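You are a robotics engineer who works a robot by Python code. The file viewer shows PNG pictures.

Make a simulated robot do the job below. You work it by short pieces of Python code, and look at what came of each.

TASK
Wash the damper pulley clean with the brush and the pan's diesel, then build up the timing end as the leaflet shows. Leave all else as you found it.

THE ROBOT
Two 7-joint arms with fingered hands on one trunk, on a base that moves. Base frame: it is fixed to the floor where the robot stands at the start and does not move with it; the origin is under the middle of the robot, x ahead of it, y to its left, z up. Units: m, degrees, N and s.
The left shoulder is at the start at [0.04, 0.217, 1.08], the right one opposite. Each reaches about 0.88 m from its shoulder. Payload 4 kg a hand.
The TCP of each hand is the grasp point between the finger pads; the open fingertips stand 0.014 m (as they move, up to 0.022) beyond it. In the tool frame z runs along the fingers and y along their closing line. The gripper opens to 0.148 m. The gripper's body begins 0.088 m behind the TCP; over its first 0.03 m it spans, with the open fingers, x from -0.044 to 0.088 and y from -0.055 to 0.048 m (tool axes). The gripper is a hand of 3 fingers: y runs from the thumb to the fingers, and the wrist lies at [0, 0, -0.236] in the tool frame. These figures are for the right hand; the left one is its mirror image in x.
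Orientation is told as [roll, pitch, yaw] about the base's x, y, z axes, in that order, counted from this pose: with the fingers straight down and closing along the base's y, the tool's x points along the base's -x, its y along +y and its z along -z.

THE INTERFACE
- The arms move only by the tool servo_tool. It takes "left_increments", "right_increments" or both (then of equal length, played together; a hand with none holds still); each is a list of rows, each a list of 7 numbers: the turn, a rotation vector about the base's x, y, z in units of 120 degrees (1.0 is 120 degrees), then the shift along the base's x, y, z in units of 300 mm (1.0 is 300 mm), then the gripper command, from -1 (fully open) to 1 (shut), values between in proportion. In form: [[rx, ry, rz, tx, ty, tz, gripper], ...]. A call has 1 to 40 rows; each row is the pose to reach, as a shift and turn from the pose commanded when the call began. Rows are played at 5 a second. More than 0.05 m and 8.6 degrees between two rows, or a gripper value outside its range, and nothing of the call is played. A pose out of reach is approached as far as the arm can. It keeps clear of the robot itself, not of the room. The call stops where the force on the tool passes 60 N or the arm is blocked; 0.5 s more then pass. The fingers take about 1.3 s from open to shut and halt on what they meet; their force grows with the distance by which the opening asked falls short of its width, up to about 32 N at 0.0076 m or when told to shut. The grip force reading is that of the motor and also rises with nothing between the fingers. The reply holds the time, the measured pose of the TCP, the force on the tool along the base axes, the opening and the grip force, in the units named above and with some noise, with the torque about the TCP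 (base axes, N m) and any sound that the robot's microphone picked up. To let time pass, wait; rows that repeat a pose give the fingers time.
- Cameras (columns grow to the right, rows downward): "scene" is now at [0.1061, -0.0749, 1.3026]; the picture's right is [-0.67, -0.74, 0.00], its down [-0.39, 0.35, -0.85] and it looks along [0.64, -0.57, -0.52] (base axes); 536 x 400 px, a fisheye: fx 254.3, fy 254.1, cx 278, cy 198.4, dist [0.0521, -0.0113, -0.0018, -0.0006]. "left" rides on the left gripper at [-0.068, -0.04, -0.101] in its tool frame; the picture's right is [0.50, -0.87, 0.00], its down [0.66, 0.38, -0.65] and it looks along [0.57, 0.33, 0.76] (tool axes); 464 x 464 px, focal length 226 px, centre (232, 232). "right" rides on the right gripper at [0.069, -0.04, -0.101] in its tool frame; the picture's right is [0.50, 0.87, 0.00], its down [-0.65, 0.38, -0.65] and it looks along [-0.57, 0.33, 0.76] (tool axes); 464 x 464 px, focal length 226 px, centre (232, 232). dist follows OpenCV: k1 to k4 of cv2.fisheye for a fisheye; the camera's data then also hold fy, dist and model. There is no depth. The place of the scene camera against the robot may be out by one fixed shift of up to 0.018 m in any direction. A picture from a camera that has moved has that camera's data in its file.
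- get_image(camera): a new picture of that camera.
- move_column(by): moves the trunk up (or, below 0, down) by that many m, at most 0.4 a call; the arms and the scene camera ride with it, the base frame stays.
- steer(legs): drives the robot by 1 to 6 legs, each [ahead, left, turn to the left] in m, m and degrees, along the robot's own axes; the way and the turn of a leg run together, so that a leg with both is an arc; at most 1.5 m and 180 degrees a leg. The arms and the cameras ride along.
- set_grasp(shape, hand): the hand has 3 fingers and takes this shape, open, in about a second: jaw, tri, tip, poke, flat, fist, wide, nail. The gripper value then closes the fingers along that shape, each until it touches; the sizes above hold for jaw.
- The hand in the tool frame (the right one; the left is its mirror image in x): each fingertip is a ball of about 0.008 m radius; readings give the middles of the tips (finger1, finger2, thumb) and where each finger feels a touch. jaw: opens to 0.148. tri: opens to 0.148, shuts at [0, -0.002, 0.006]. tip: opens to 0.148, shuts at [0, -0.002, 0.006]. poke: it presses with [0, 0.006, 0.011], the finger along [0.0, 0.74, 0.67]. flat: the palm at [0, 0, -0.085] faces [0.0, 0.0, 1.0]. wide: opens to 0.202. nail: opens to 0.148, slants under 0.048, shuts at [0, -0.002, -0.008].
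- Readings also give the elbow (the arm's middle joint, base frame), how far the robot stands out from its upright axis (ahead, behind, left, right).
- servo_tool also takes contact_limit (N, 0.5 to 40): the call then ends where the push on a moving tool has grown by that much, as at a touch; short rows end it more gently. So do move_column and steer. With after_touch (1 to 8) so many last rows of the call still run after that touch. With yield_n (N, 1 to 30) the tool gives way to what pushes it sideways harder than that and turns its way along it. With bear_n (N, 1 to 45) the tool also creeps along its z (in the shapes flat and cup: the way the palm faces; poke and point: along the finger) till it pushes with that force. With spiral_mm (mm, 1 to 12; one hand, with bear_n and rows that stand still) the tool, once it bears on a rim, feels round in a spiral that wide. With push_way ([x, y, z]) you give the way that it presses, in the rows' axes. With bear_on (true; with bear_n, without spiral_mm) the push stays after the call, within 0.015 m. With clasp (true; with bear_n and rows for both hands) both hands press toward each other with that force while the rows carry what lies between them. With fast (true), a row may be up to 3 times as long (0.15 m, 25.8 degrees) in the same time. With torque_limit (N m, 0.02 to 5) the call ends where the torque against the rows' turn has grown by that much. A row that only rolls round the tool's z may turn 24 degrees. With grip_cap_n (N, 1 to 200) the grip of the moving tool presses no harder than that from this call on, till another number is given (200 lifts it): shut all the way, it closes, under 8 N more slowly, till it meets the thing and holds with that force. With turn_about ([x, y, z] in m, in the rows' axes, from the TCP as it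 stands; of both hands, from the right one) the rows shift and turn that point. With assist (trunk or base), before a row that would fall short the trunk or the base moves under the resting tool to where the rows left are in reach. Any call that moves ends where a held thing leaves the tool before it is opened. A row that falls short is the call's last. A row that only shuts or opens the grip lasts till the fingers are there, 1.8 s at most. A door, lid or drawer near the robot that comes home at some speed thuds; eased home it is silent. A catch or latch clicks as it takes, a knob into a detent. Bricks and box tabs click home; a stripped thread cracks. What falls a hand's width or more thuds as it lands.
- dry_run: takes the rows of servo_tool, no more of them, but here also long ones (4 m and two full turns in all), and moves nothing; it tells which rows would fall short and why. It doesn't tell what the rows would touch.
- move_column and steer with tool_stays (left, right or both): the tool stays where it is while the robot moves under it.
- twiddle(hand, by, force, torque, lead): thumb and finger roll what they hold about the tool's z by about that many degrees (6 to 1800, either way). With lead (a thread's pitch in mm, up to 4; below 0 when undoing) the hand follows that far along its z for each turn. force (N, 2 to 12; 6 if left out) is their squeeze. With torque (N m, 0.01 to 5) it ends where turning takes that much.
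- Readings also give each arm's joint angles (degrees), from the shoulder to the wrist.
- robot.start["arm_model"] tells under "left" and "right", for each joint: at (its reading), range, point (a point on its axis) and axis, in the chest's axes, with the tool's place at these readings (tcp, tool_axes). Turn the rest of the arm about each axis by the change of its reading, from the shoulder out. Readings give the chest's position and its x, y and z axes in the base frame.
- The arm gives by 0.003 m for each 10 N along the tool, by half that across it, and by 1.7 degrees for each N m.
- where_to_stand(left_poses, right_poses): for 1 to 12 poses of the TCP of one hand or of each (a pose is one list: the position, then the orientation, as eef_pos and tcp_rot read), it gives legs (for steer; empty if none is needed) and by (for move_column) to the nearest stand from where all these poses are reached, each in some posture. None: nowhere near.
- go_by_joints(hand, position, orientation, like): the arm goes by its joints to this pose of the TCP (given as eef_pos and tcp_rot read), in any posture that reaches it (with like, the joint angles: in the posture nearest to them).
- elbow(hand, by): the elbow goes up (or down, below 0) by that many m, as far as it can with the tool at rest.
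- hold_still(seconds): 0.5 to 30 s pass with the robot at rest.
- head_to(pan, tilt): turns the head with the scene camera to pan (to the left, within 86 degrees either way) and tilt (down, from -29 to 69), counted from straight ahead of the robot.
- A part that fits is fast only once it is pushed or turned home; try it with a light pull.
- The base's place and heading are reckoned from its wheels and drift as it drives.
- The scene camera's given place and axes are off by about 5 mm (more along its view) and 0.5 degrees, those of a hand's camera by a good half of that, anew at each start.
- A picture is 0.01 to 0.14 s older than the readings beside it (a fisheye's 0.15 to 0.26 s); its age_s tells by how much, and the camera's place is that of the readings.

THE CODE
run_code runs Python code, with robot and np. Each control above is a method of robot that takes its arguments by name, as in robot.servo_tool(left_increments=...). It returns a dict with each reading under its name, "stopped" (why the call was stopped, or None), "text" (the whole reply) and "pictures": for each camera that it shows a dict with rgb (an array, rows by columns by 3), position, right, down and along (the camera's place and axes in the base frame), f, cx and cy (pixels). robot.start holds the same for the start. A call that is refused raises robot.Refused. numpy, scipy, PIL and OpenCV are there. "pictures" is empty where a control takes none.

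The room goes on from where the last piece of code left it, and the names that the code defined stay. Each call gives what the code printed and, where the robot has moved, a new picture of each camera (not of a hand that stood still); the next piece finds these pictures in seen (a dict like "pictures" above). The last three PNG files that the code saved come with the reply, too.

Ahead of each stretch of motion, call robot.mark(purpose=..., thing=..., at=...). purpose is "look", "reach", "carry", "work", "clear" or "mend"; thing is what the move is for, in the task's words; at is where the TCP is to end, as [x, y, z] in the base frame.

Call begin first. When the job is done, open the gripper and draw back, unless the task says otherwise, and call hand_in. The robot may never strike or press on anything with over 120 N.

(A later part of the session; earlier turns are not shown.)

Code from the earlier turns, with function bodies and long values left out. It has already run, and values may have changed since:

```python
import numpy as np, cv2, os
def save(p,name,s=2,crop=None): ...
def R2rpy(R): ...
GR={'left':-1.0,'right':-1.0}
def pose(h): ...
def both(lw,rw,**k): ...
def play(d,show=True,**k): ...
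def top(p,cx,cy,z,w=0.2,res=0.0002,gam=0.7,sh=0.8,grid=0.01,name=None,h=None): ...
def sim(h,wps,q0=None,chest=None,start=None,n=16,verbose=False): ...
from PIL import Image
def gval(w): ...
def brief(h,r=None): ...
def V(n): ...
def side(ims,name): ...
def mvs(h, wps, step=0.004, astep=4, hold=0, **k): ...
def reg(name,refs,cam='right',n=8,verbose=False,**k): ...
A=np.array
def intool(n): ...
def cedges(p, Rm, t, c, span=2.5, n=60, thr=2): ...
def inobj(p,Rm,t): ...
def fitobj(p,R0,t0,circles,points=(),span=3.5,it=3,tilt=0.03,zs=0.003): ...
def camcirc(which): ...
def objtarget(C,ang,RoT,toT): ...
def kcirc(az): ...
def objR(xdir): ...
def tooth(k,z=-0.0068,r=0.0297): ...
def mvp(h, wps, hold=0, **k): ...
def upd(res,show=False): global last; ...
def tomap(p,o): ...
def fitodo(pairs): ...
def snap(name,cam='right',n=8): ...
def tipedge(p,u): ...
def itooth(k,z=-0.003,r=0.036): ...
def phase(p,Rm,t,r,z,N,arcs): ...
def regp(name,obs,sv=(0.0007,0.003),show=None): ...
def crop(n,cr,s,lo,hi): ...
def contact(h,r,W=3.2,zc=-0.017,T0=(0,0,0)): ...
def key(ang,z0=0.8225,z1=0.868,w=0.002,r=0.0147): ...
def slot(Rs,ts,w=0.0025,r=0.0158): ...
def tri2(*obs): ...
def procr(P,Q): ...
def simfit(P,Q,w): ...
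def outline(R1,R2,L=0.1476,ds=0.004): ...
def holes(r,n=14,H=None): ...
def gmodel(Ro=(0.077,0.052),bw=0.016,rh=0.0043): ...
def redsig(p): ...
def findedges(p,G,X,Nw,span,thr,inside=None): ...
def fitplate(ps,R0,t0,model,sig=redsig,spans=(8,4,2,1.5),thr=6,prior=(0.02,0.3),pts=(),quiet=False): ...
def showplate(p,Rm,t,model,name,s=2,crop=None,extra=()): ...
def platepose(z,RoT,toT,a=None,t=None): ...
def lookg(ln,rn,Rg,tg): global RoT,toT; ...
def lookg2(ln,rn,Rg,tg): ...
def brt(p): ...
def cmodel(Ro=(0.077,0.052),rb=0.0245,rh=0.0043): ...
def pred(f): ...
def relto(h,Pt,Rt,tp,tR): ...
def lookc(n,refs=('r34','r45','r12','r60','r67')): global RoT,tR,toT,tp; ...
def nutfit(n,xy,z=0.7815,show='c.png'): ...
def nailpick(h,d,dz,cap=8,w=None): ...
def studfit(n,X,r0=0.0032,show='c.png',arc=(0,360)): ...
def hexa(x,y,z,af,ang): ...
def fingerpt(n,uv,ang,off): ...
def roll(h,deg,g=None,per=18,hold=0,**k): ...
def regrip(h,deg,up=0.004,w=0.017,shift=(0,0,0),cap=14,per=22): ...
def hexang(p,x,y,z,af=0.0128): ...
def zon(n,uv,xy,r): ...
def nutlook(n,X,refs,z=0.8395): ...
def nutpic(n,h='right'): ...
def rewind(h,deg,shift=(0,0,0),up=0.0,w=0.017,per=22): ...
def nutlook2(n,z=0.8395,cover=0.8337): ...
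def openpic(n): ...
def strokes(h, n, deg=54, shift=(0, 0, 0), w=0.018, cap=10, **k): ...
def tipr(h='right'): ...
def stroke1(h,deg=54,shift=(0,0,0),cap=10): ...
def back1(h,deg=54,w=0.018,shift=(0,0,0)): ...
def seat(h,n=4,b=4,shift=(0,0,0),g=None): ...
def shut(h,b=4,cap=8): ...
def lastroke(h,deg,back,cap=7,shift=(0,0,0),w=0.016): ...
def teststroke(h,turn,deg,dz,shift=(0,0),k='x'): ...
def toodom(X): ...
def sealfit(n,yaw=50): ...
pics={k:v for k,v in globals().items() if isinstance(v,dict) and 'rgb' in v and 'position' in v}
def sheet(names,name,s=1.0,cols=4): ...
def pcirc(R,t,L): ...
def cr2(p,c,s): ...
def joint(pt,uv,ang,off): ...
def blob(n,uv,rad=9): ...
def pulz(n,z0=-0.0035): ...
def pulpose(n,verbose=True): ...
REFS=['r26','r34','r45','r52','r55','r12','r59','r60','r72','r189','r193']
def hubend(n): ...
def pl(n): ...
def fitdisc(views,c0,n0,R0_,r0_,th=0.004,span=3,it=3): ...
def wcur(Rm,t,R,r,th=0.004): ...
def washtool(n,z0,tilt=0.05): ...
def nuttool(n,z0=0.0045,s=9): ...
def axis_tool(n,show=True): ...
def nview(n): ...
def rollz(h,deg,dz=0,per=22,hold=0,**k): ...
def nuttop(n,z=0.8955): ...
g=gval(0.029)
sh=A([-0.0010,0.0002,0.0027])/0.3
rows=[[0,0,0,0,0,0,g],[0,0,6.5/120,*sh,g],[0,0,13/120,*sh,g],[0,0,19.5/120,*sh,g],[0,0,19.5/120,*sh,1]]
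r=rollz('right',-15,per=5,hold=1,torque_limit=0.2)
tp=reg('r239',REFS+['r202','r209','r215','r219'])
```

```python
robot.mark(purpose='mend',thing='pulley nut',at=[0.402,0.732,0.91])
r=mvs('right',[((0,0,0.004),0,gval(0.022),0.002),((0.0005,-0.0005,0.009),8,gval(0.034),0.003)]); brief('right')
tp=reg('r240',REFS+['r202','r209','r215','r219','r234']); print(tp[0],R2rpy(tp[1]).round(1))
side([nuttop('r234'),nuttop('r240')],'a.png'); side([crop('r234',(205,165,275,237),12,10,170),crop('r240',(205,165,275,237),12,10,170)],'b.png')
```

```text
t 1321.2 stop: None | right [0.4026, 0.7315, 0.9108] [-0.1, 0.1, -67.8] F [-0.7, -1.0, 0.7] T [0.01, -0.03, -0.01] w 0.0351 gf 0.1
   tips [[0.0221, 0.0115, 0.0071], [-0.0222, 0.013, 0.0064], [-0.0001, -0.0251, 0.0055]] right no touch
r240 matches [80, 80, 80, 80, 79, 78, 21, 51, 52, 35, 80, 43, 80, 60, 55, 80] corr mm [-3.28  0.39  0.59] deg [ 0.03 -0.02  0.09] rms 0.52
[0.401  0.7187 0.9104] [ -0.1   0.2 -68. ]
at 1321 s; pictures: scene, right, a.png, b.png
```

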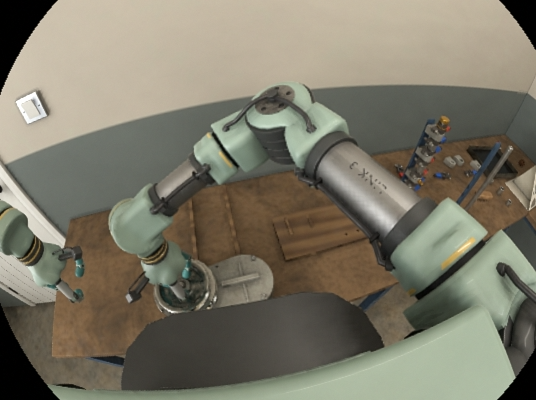

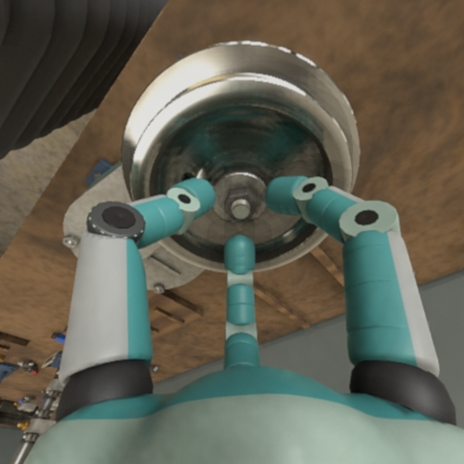

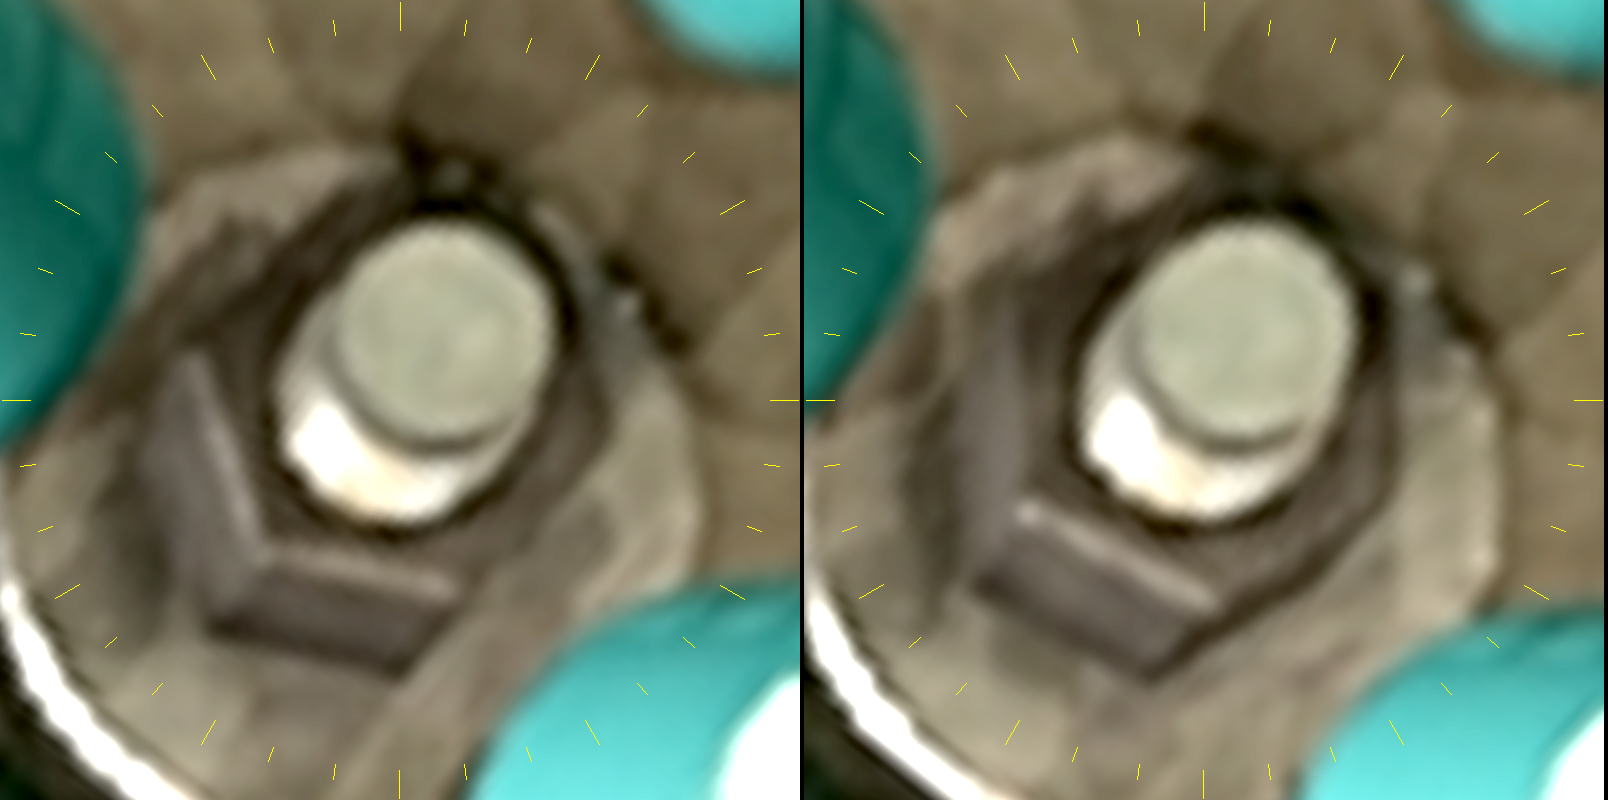

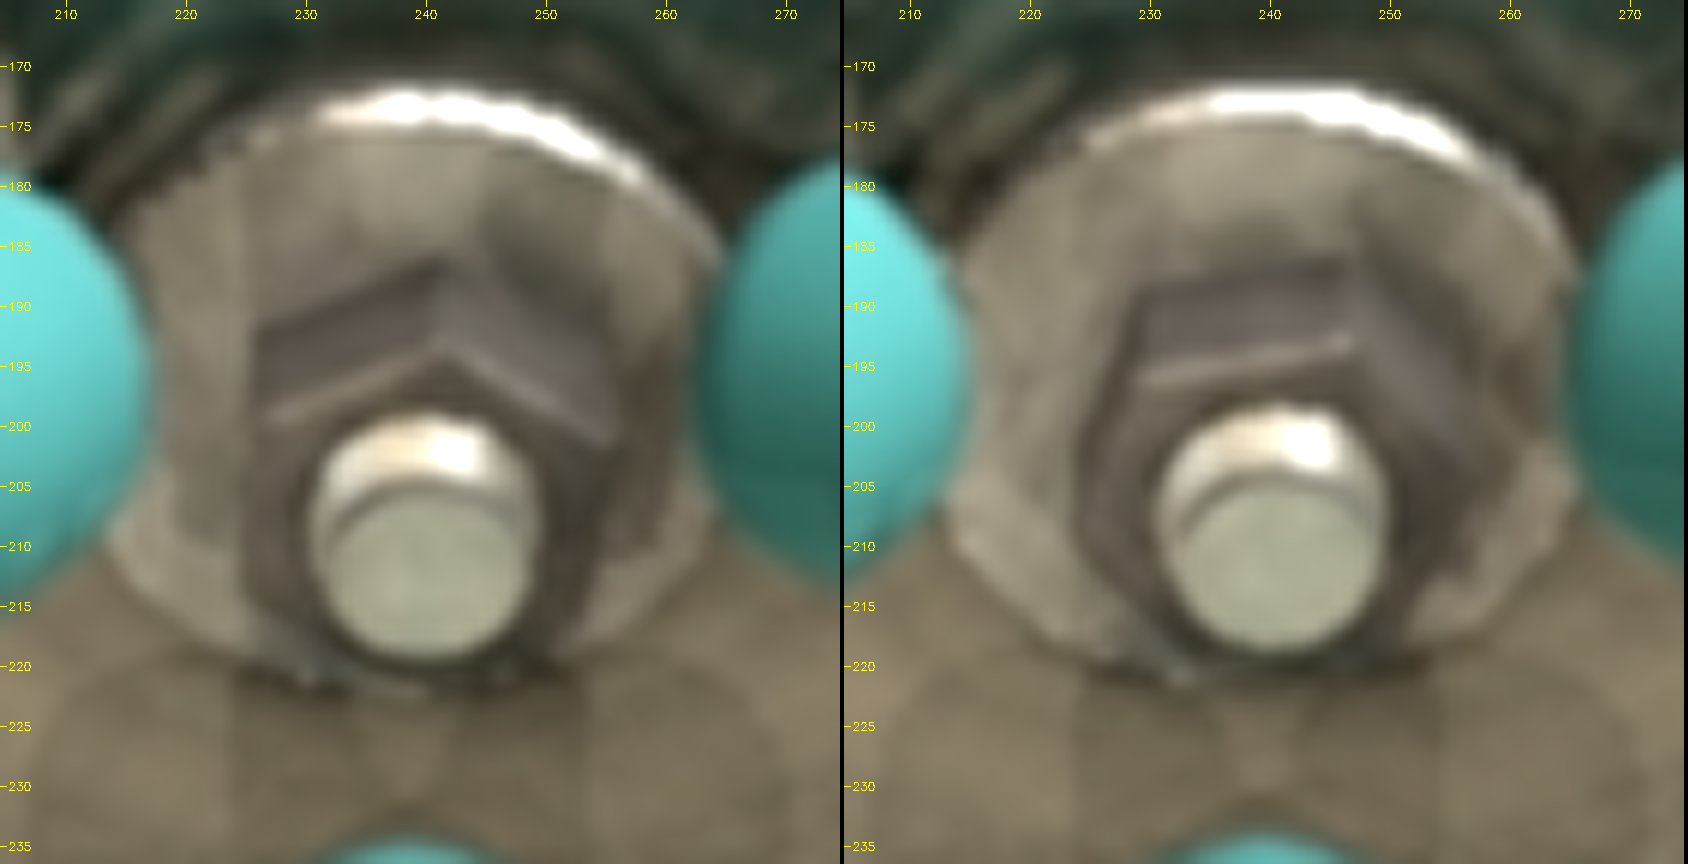

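```python
robot.mark(purpose='work',thing='pulley nut',at=[0.402,0.732,0.900])
r=mvs('right',[((-0.0008,0.0011,-0.002),16,gval(0.026),0.002),((-0.0008,0.0011,-0.0090),16,gval(0.024),0.003)],astep=8); brief('right')
r=robot.servo_tool(right_increments=[[0,0,0,0,0,0,1]]*2,grip_cap_n=2.5); GR['right']=1; upd(r,False); brief('right')
r=robot.servo_tool(right_increments=[[0,0,0,0,0,0,1]]*4,bear_n=5); upd(r,False); brief('right')
tp=reg('r241',REFS+['r202','r209','r215','r219','r234']); print(tp[0],R2rpy(tp[1]).round(1))
side([nuttop('r241'),crop('r241',(205,175,275,242),12,10,170)],'a.png')
```

```text
t 1322.7 stop: None | right [0.4015, 0.7321, 0.9007] [0.1, 0.4, -51.7] F [-0.5, -0.4, 0.5] T [0.0, 0.0, -0.01] w 0.0243 gf 0.0
   tips [[0.0168, 0.0099, 0.007], [-0.0164, 0.0098, 0.0065], [-0.0003, -0.0202, 0.0064]] right_touch: [-, [-0.0166, 0.0092, 0.0154], -]
t 1324.0 stop: None | right [0.4024, 0.733, 0.9017] [0.2, 0.4, -51.7] F [2.8, 0.6, 7.9] T [0.14, -0.06, -0.02] w 0.0124 gf 2.9
   tips [[0.0102, 0.0063, 0.0056], [-0.0121, 0.0061, 0.0061], [-0.0011, -0.015, 0.0052]] right_touch: [[0.007, 0.0036, 0.0056], [-0.0092, 0.0041, 0.0067], -]
t 1324.9 stop: None | right [0.4024, 0.733, 0.9016] [0.2, 0.3, -51.6] F [1.9, 0.9, 1.0] T [-0.02, -0.02, -0.01] w 0.0122 gf 3.0
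   tips [[0.0102, 0.0063, 0.0056], [-0.0123, 0.0061, 0.0071], [0.0, -0.0144, 0.005]] right_touch: [[0.0067, 0.0045, 0.0061], [-0.009, 0.0055, 0.0074], -]
r241 matches [80, 80, 78, 80, 80, 38, 40, 29, 42, 62, 80, 63, 80, 53, 60, 80] corr mm [-4.99  0.13 -0.27] deg [ 0.03 -0.15 -0.06] rms 0.79
[0.4007 0.7208 0.9016] [  0.1   0.4 -51.9]
at 1325 s; pictures: scene, right, a.png
```

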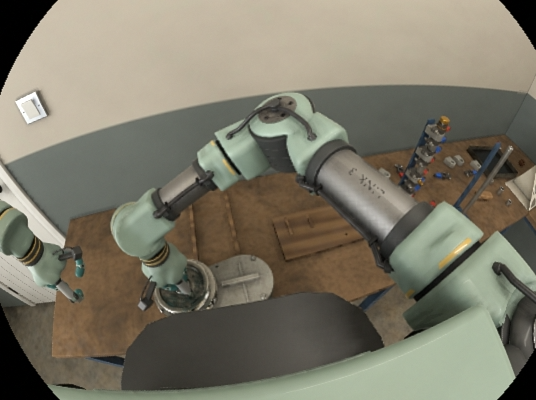

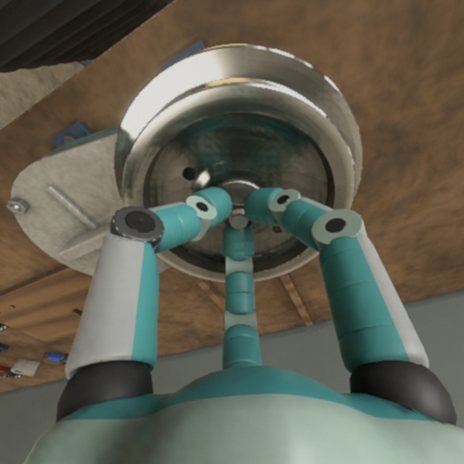

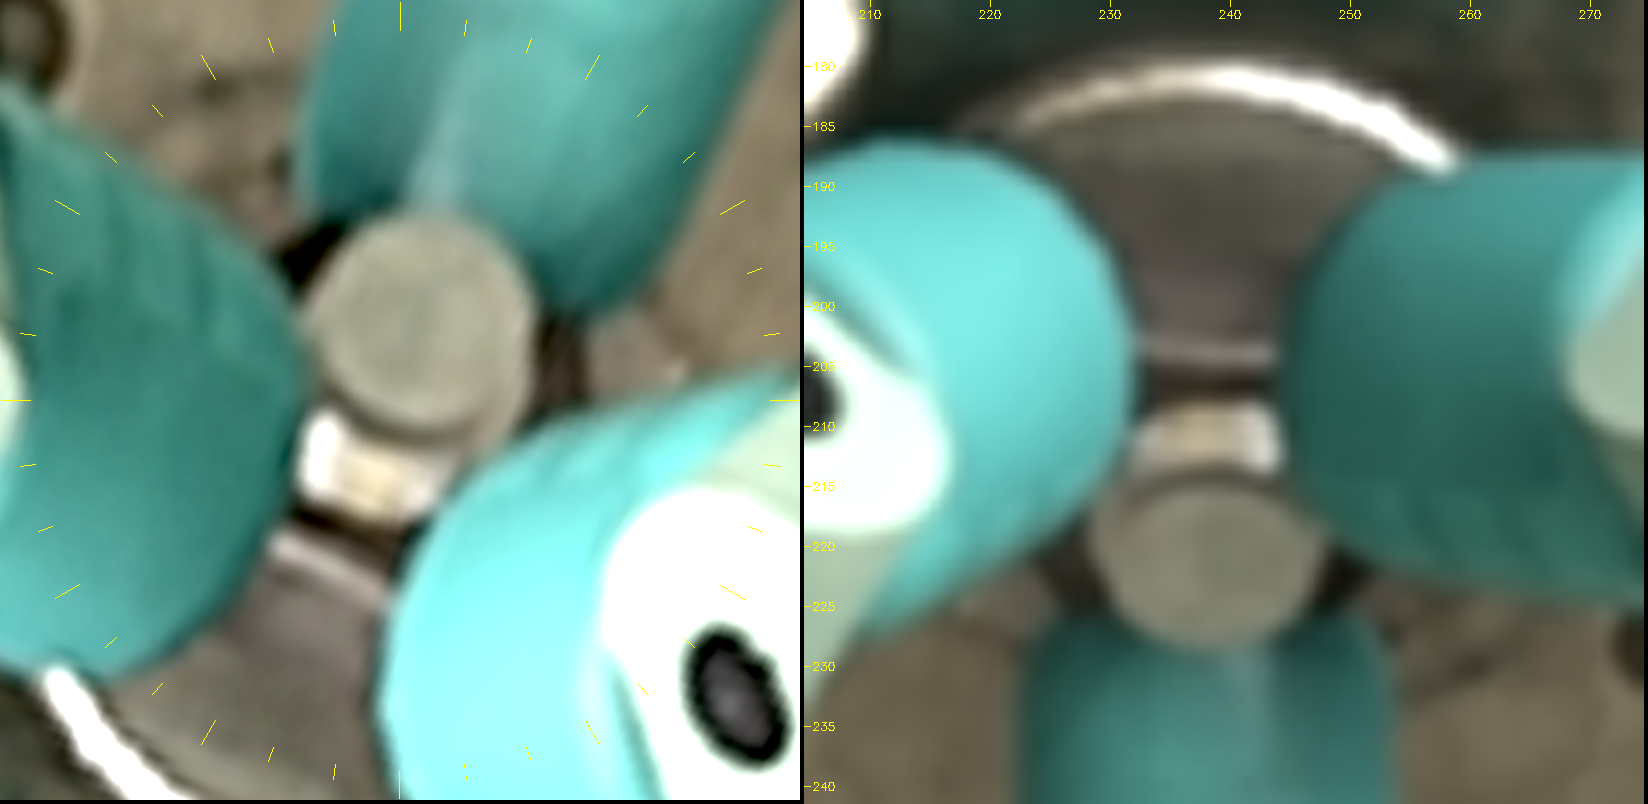

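```python
rows=[[0,0,0,0,-0.0005/0.3,-0.0006/0.3,1]]+[[0,0,-5*k/120,0,-0.0005/0.3,-0.0006/0.3,1] for k in range(1,7)]+[[0,0,-30/120,0,-0.0005/0.3,-0.0006/0.3,1]]*2
r=robot.servo_tool(right_increments=rows,grip_cap_n=12,torque_limit=0.3); upd(r,False); brief('right'); print([l for l in r['text'].split('\n') if 'right_mean' in l or 'heard' in l])
tp=reg('r242',REFS+['r202','r209','r215','r219','r234']); print(tp[0],R2rpy(tp[1]).round(1))
side([nuttop('r241'),nuttop('r242')],'a.png')
```

```text
t 1327.2 stop: None | right [0.4013, 0.7311, 0.9044] [0.2, 0.4, -80.9] F [2.4, -2.8, 16.9] T [0.03, 0.04, 0.17] w 0.0126 gf 12.4
   tips [[0.013, 0.0032, 0.006], [-0.0075, 0.0096, 0.0059], [0.0005, -0.0105, 0.0023]] right_touch: [[0.0099, 0.0055, 0.014], [-0.0077, 0.0053, 0.0153], [0.0014, -0.0084, 0.0108]]
['right_mean force: [1.99, -3.33, 17.35]']
r242 matches [80, 55, 80, 80, 56, 34, 32, 7, 23, 21, 42, 17, 36, 80, 80, 80] corr mm [-4.03  1.14  1.47] deg [-0.   -0.09  0.07] rms 0.86
[0.4002 0.7186 0.904 ] [  0.2   0.5 -81.1]
at 1327 s; pictures: scene, right, a.png
```

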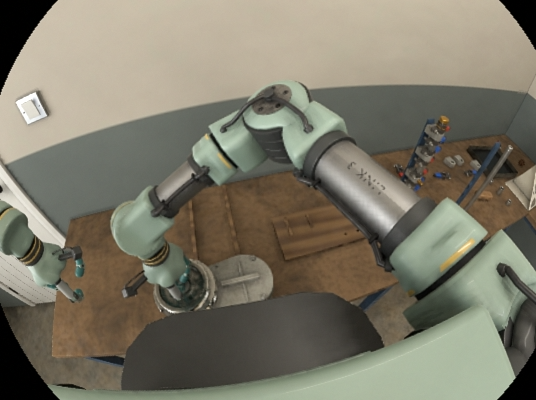

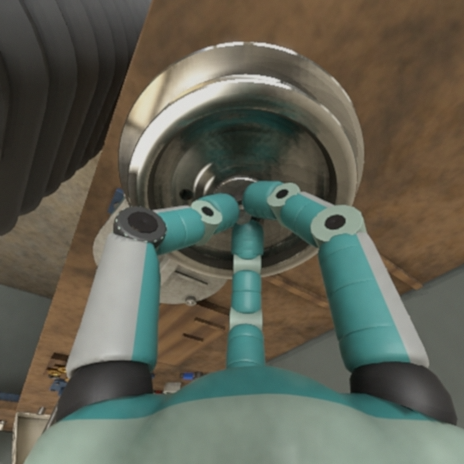

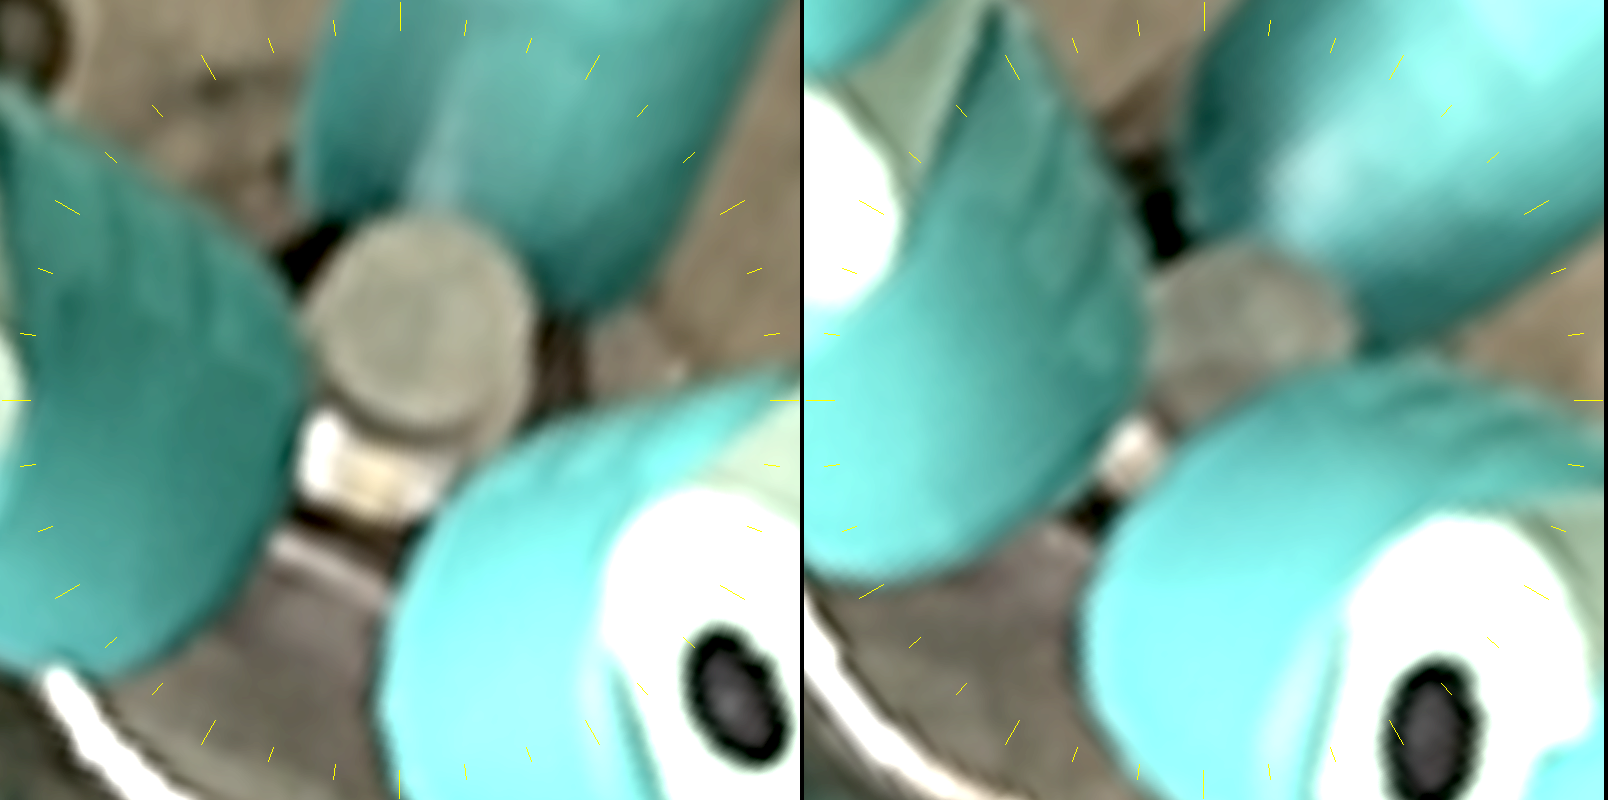

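```python
robot.mark(purpose='clear',thing='pulley nut',at=[0.402,0.732,0.912])
r=mvs('right',[((0,0,0.006),0,gval(0.022),0.003),((0.0005,0,0.011),13,gval(0.036),0.003)],astep=7); brief('right')
tp=reg('r243',REFS+['r202','r209','r215','r219','r234']); print(tp[0],R2rpy(tp[1]).round(1))
side([nuttop('r240'),nuttop('r243')],'a.png')
```

```text
t 1328.6 stop: None | right [0.4017, 0.7322, 0.9094] [0.0, 0.0, -68.5] F [-0.1, 0.3, -0.4] T [-0.02, 0.0, 0.0] w 0.0368 gf 0.1
   tips [[0.0237, 0.0126, 0.0055], [-0.022, 0.013, 0.0058], [-0.0002, -0.0259, 0.006]] right no touch
r243 matches [80, 80, 80, 80, 78, 77, 21, 51, 50, 35, 80, 46, 80, 58, 55, 80] corr mm [-4.22  1.22  0.78] deg [ 0.08 -0.17  0.1 ] rms 0.61
[0.4003 0.7189 0.9095] [ -0.1   0.2 -68.8]
at 1329 s; pictures: scene, right, a.png
```

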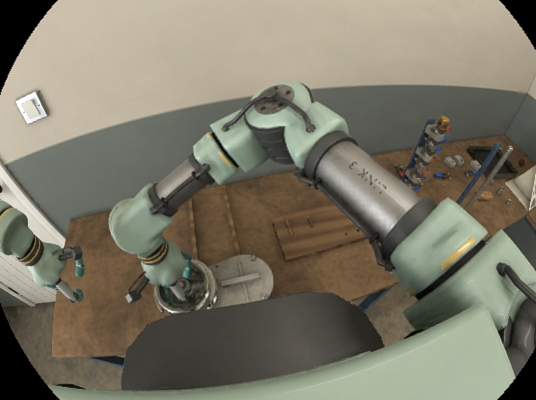

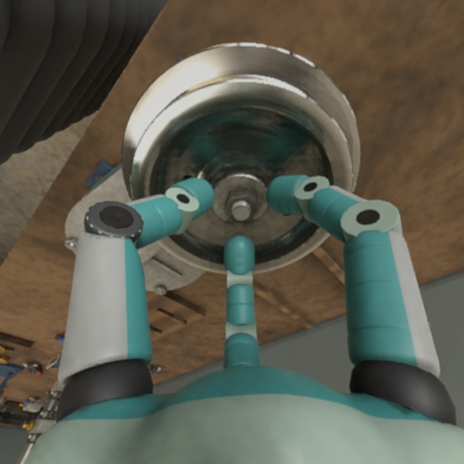

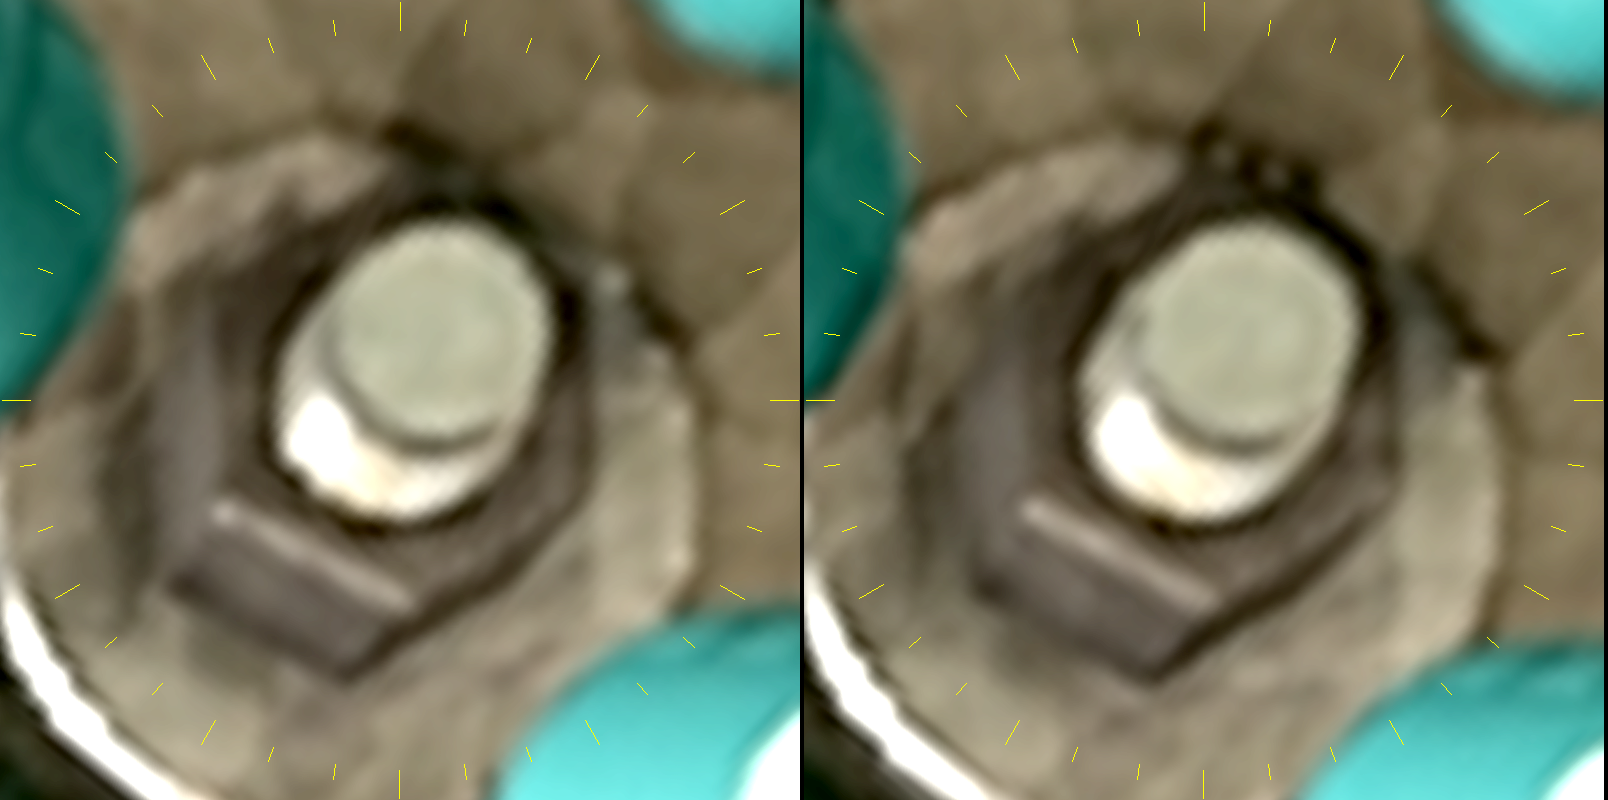

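```python
robot.mark(purpose='clear',thing='timing end',at=[0.39,0.46,1.0])
rw=[(A([0.402,0.725,0.96]),(0,0,-60),gval(0.07)),(A([0.395,0.60,1.0]),(0,0,0),gval(0.12)),(A([0.39,0.46,1.0]),(0,0,50),-1)]
pl_,Rl_=pose('left'); lw=[(pl_+[0,0,0.0005],Rl_,-1)]
sim('right',rw)
r=play(both(lw,rw,step=0.035),show=False); brief('right'); brief('left')
snap('r244'); snap('s20','scene')
save(V('r244'),'a.png',s=3); save(V('s20'),'b.png',s=3)
```

```text
right end q [  89.   35.  -96.  135.  117. -104.   -8.] el [0.408 0.182 1.259] short 0.0 {'leaflet': 0.878, 'post': 0.37, 'pattern': 0.233}
t 1333.3 stop: None | right [0.3901, 0.4596, 1.0009] [0.1, 0.2, 49.9] F [-0.2, 1.2, 0.4] T [-0.03, 0.01, 0.02] w 0.1462 gf 0.0
   tips [[0.0716, 0.0409, 0.0054], [-0.0711, 0.0413, 0.0062], [0.0002, -0.0818, 0.0063]] right no touch
t 1333.3 stop: None | left [0.3959, 0.9809, 0.9703] [0.0, -0.1, -52.0] F [0.2, 0.2, 0.5] T [-0.01, 0.02, 0.02] w 0.1479 gf 0.1
   tips [[-0.0704, 0.0414, 0.0058], [0.0714, 0.0411, 0.0057], [0.0002, -0.082, 0.0057]] left no touch
at 1333 s; pictures: scene, right, left, a.png, b.png
```

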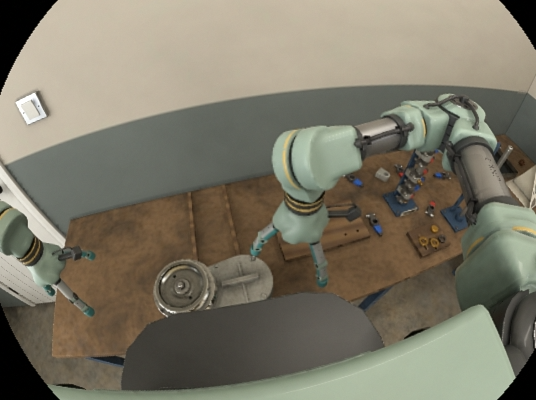

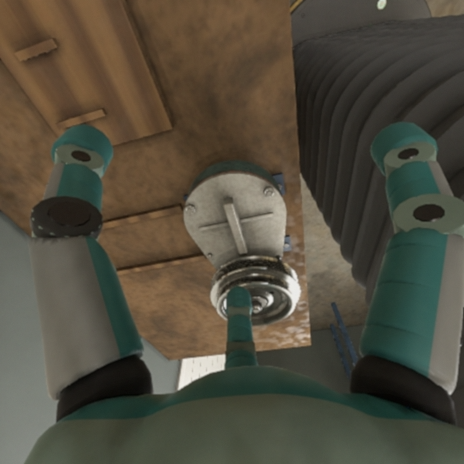

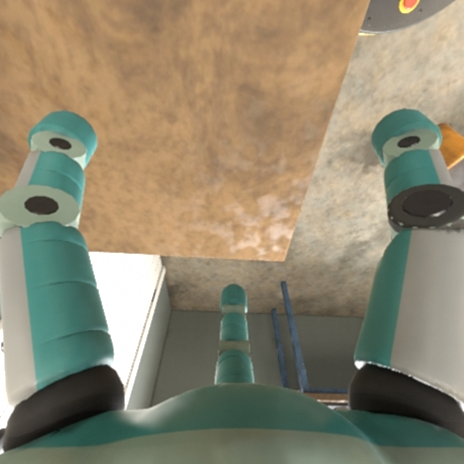

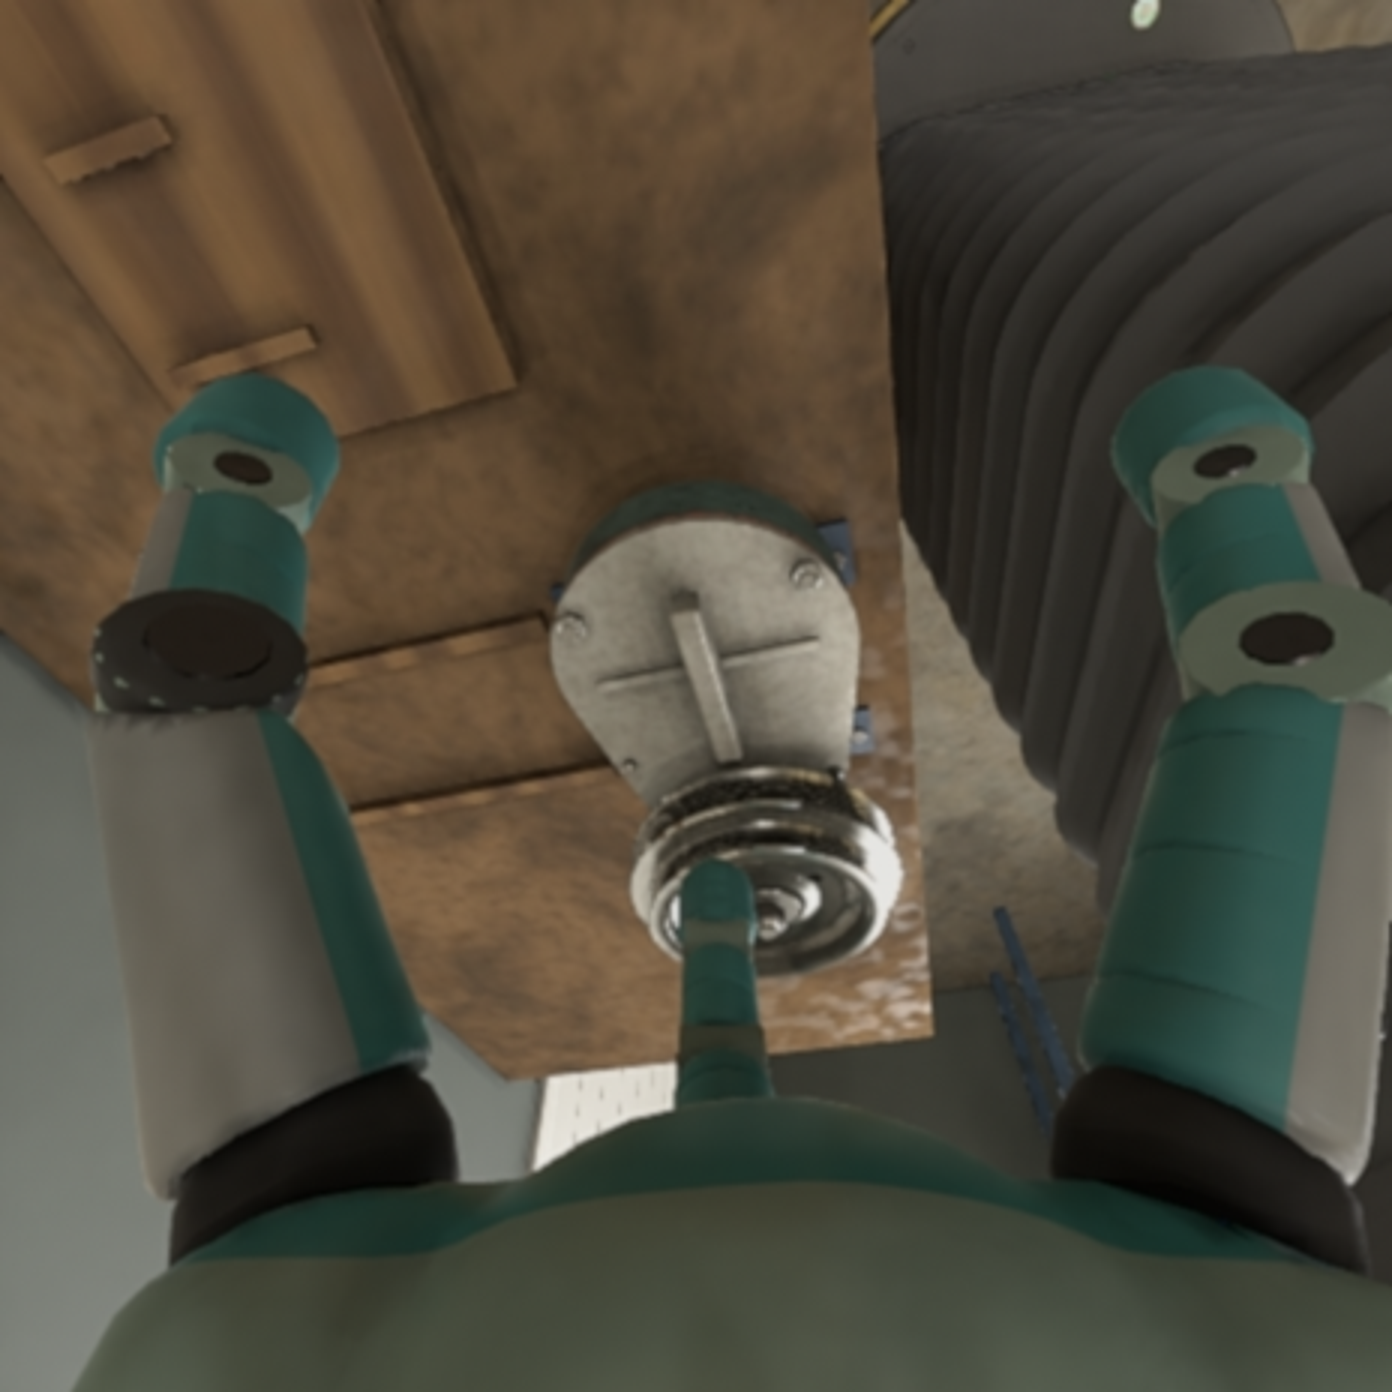

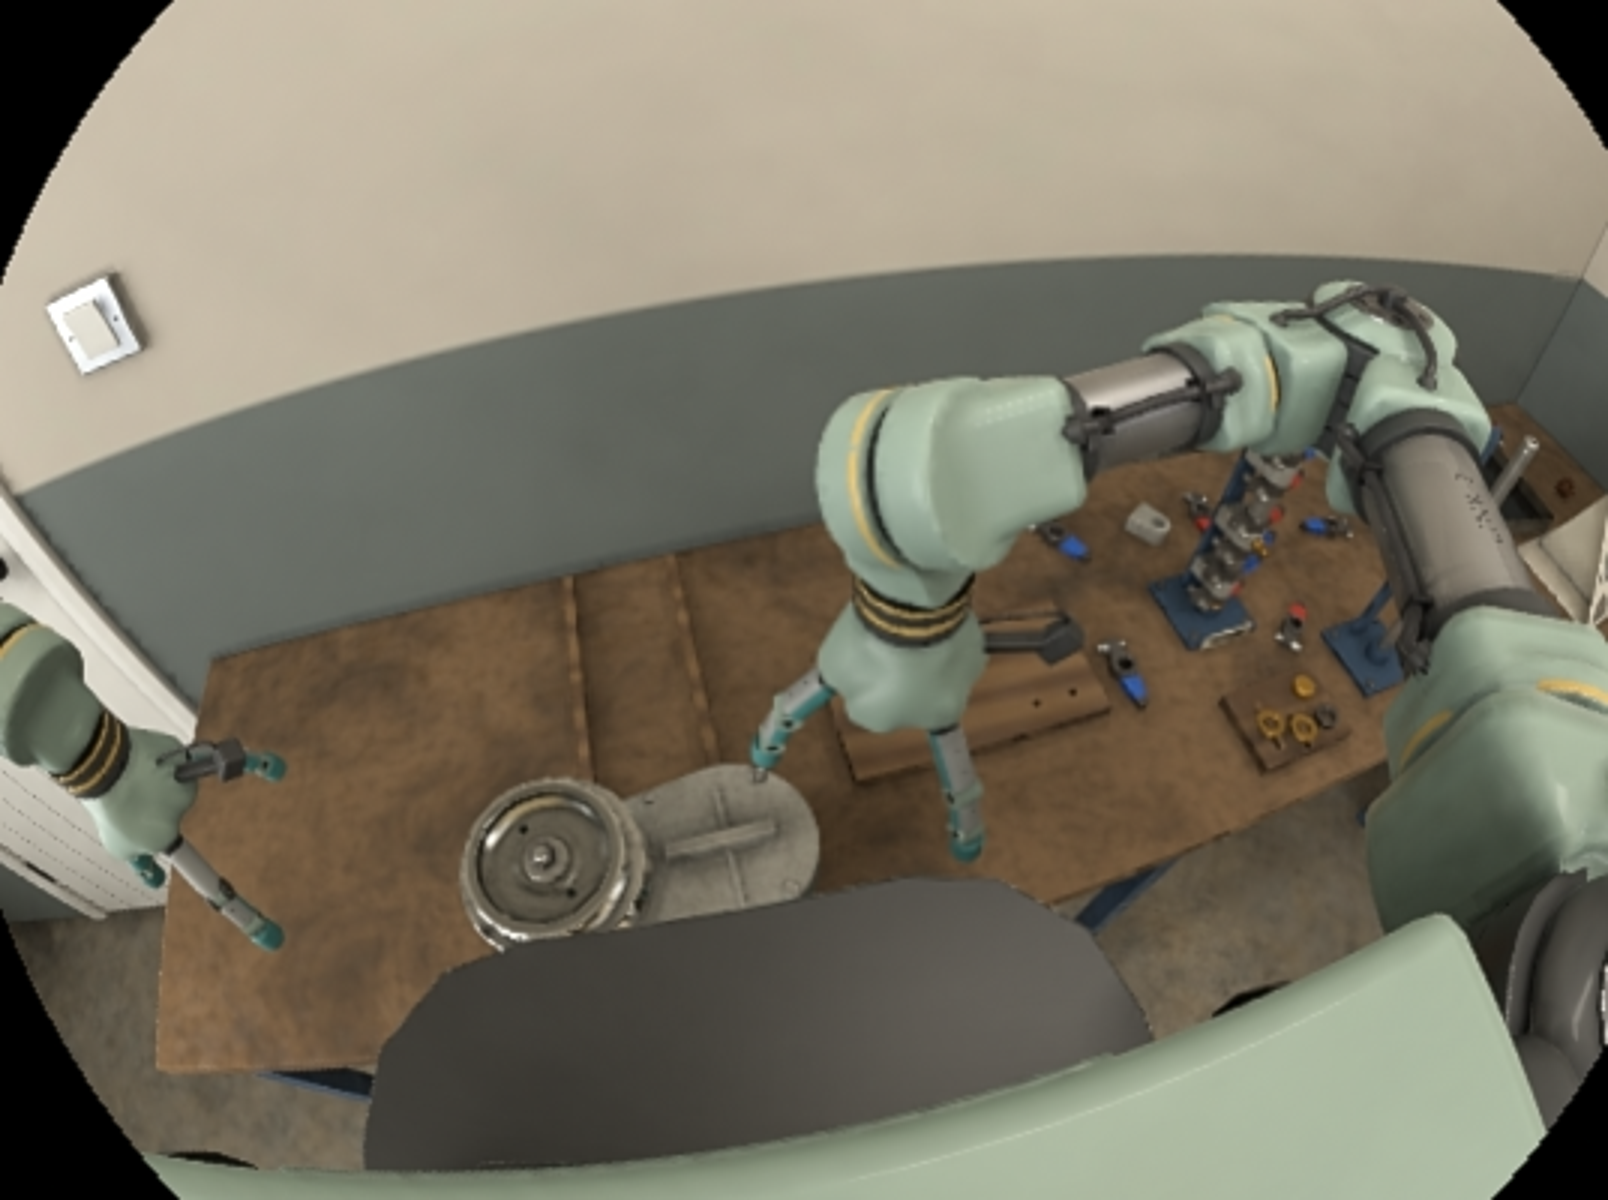

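```python
def tv(p): return top(p,0.66,-0.42,0.775,w=0.95,h=0.55,res=0.0006,grid=0.05,sh=0.5)
a=tv(pics['S5']); b=tv(V('s16')); 
Image.fromarray(np.vstack([a,b])).save('a.png')
def tv2(p): return top(p,0.62,-0.10,0.775,w=0.7,h=0.55,res=0.0007,grid=0.05,sh=0.5)
side([tv2(pics['S0']),tv2(V('s16'))],'b.png')
save(pics['R4'],'c.png',s=3)
```

```text
at 1333 s; pictures: a.png, c.png
```

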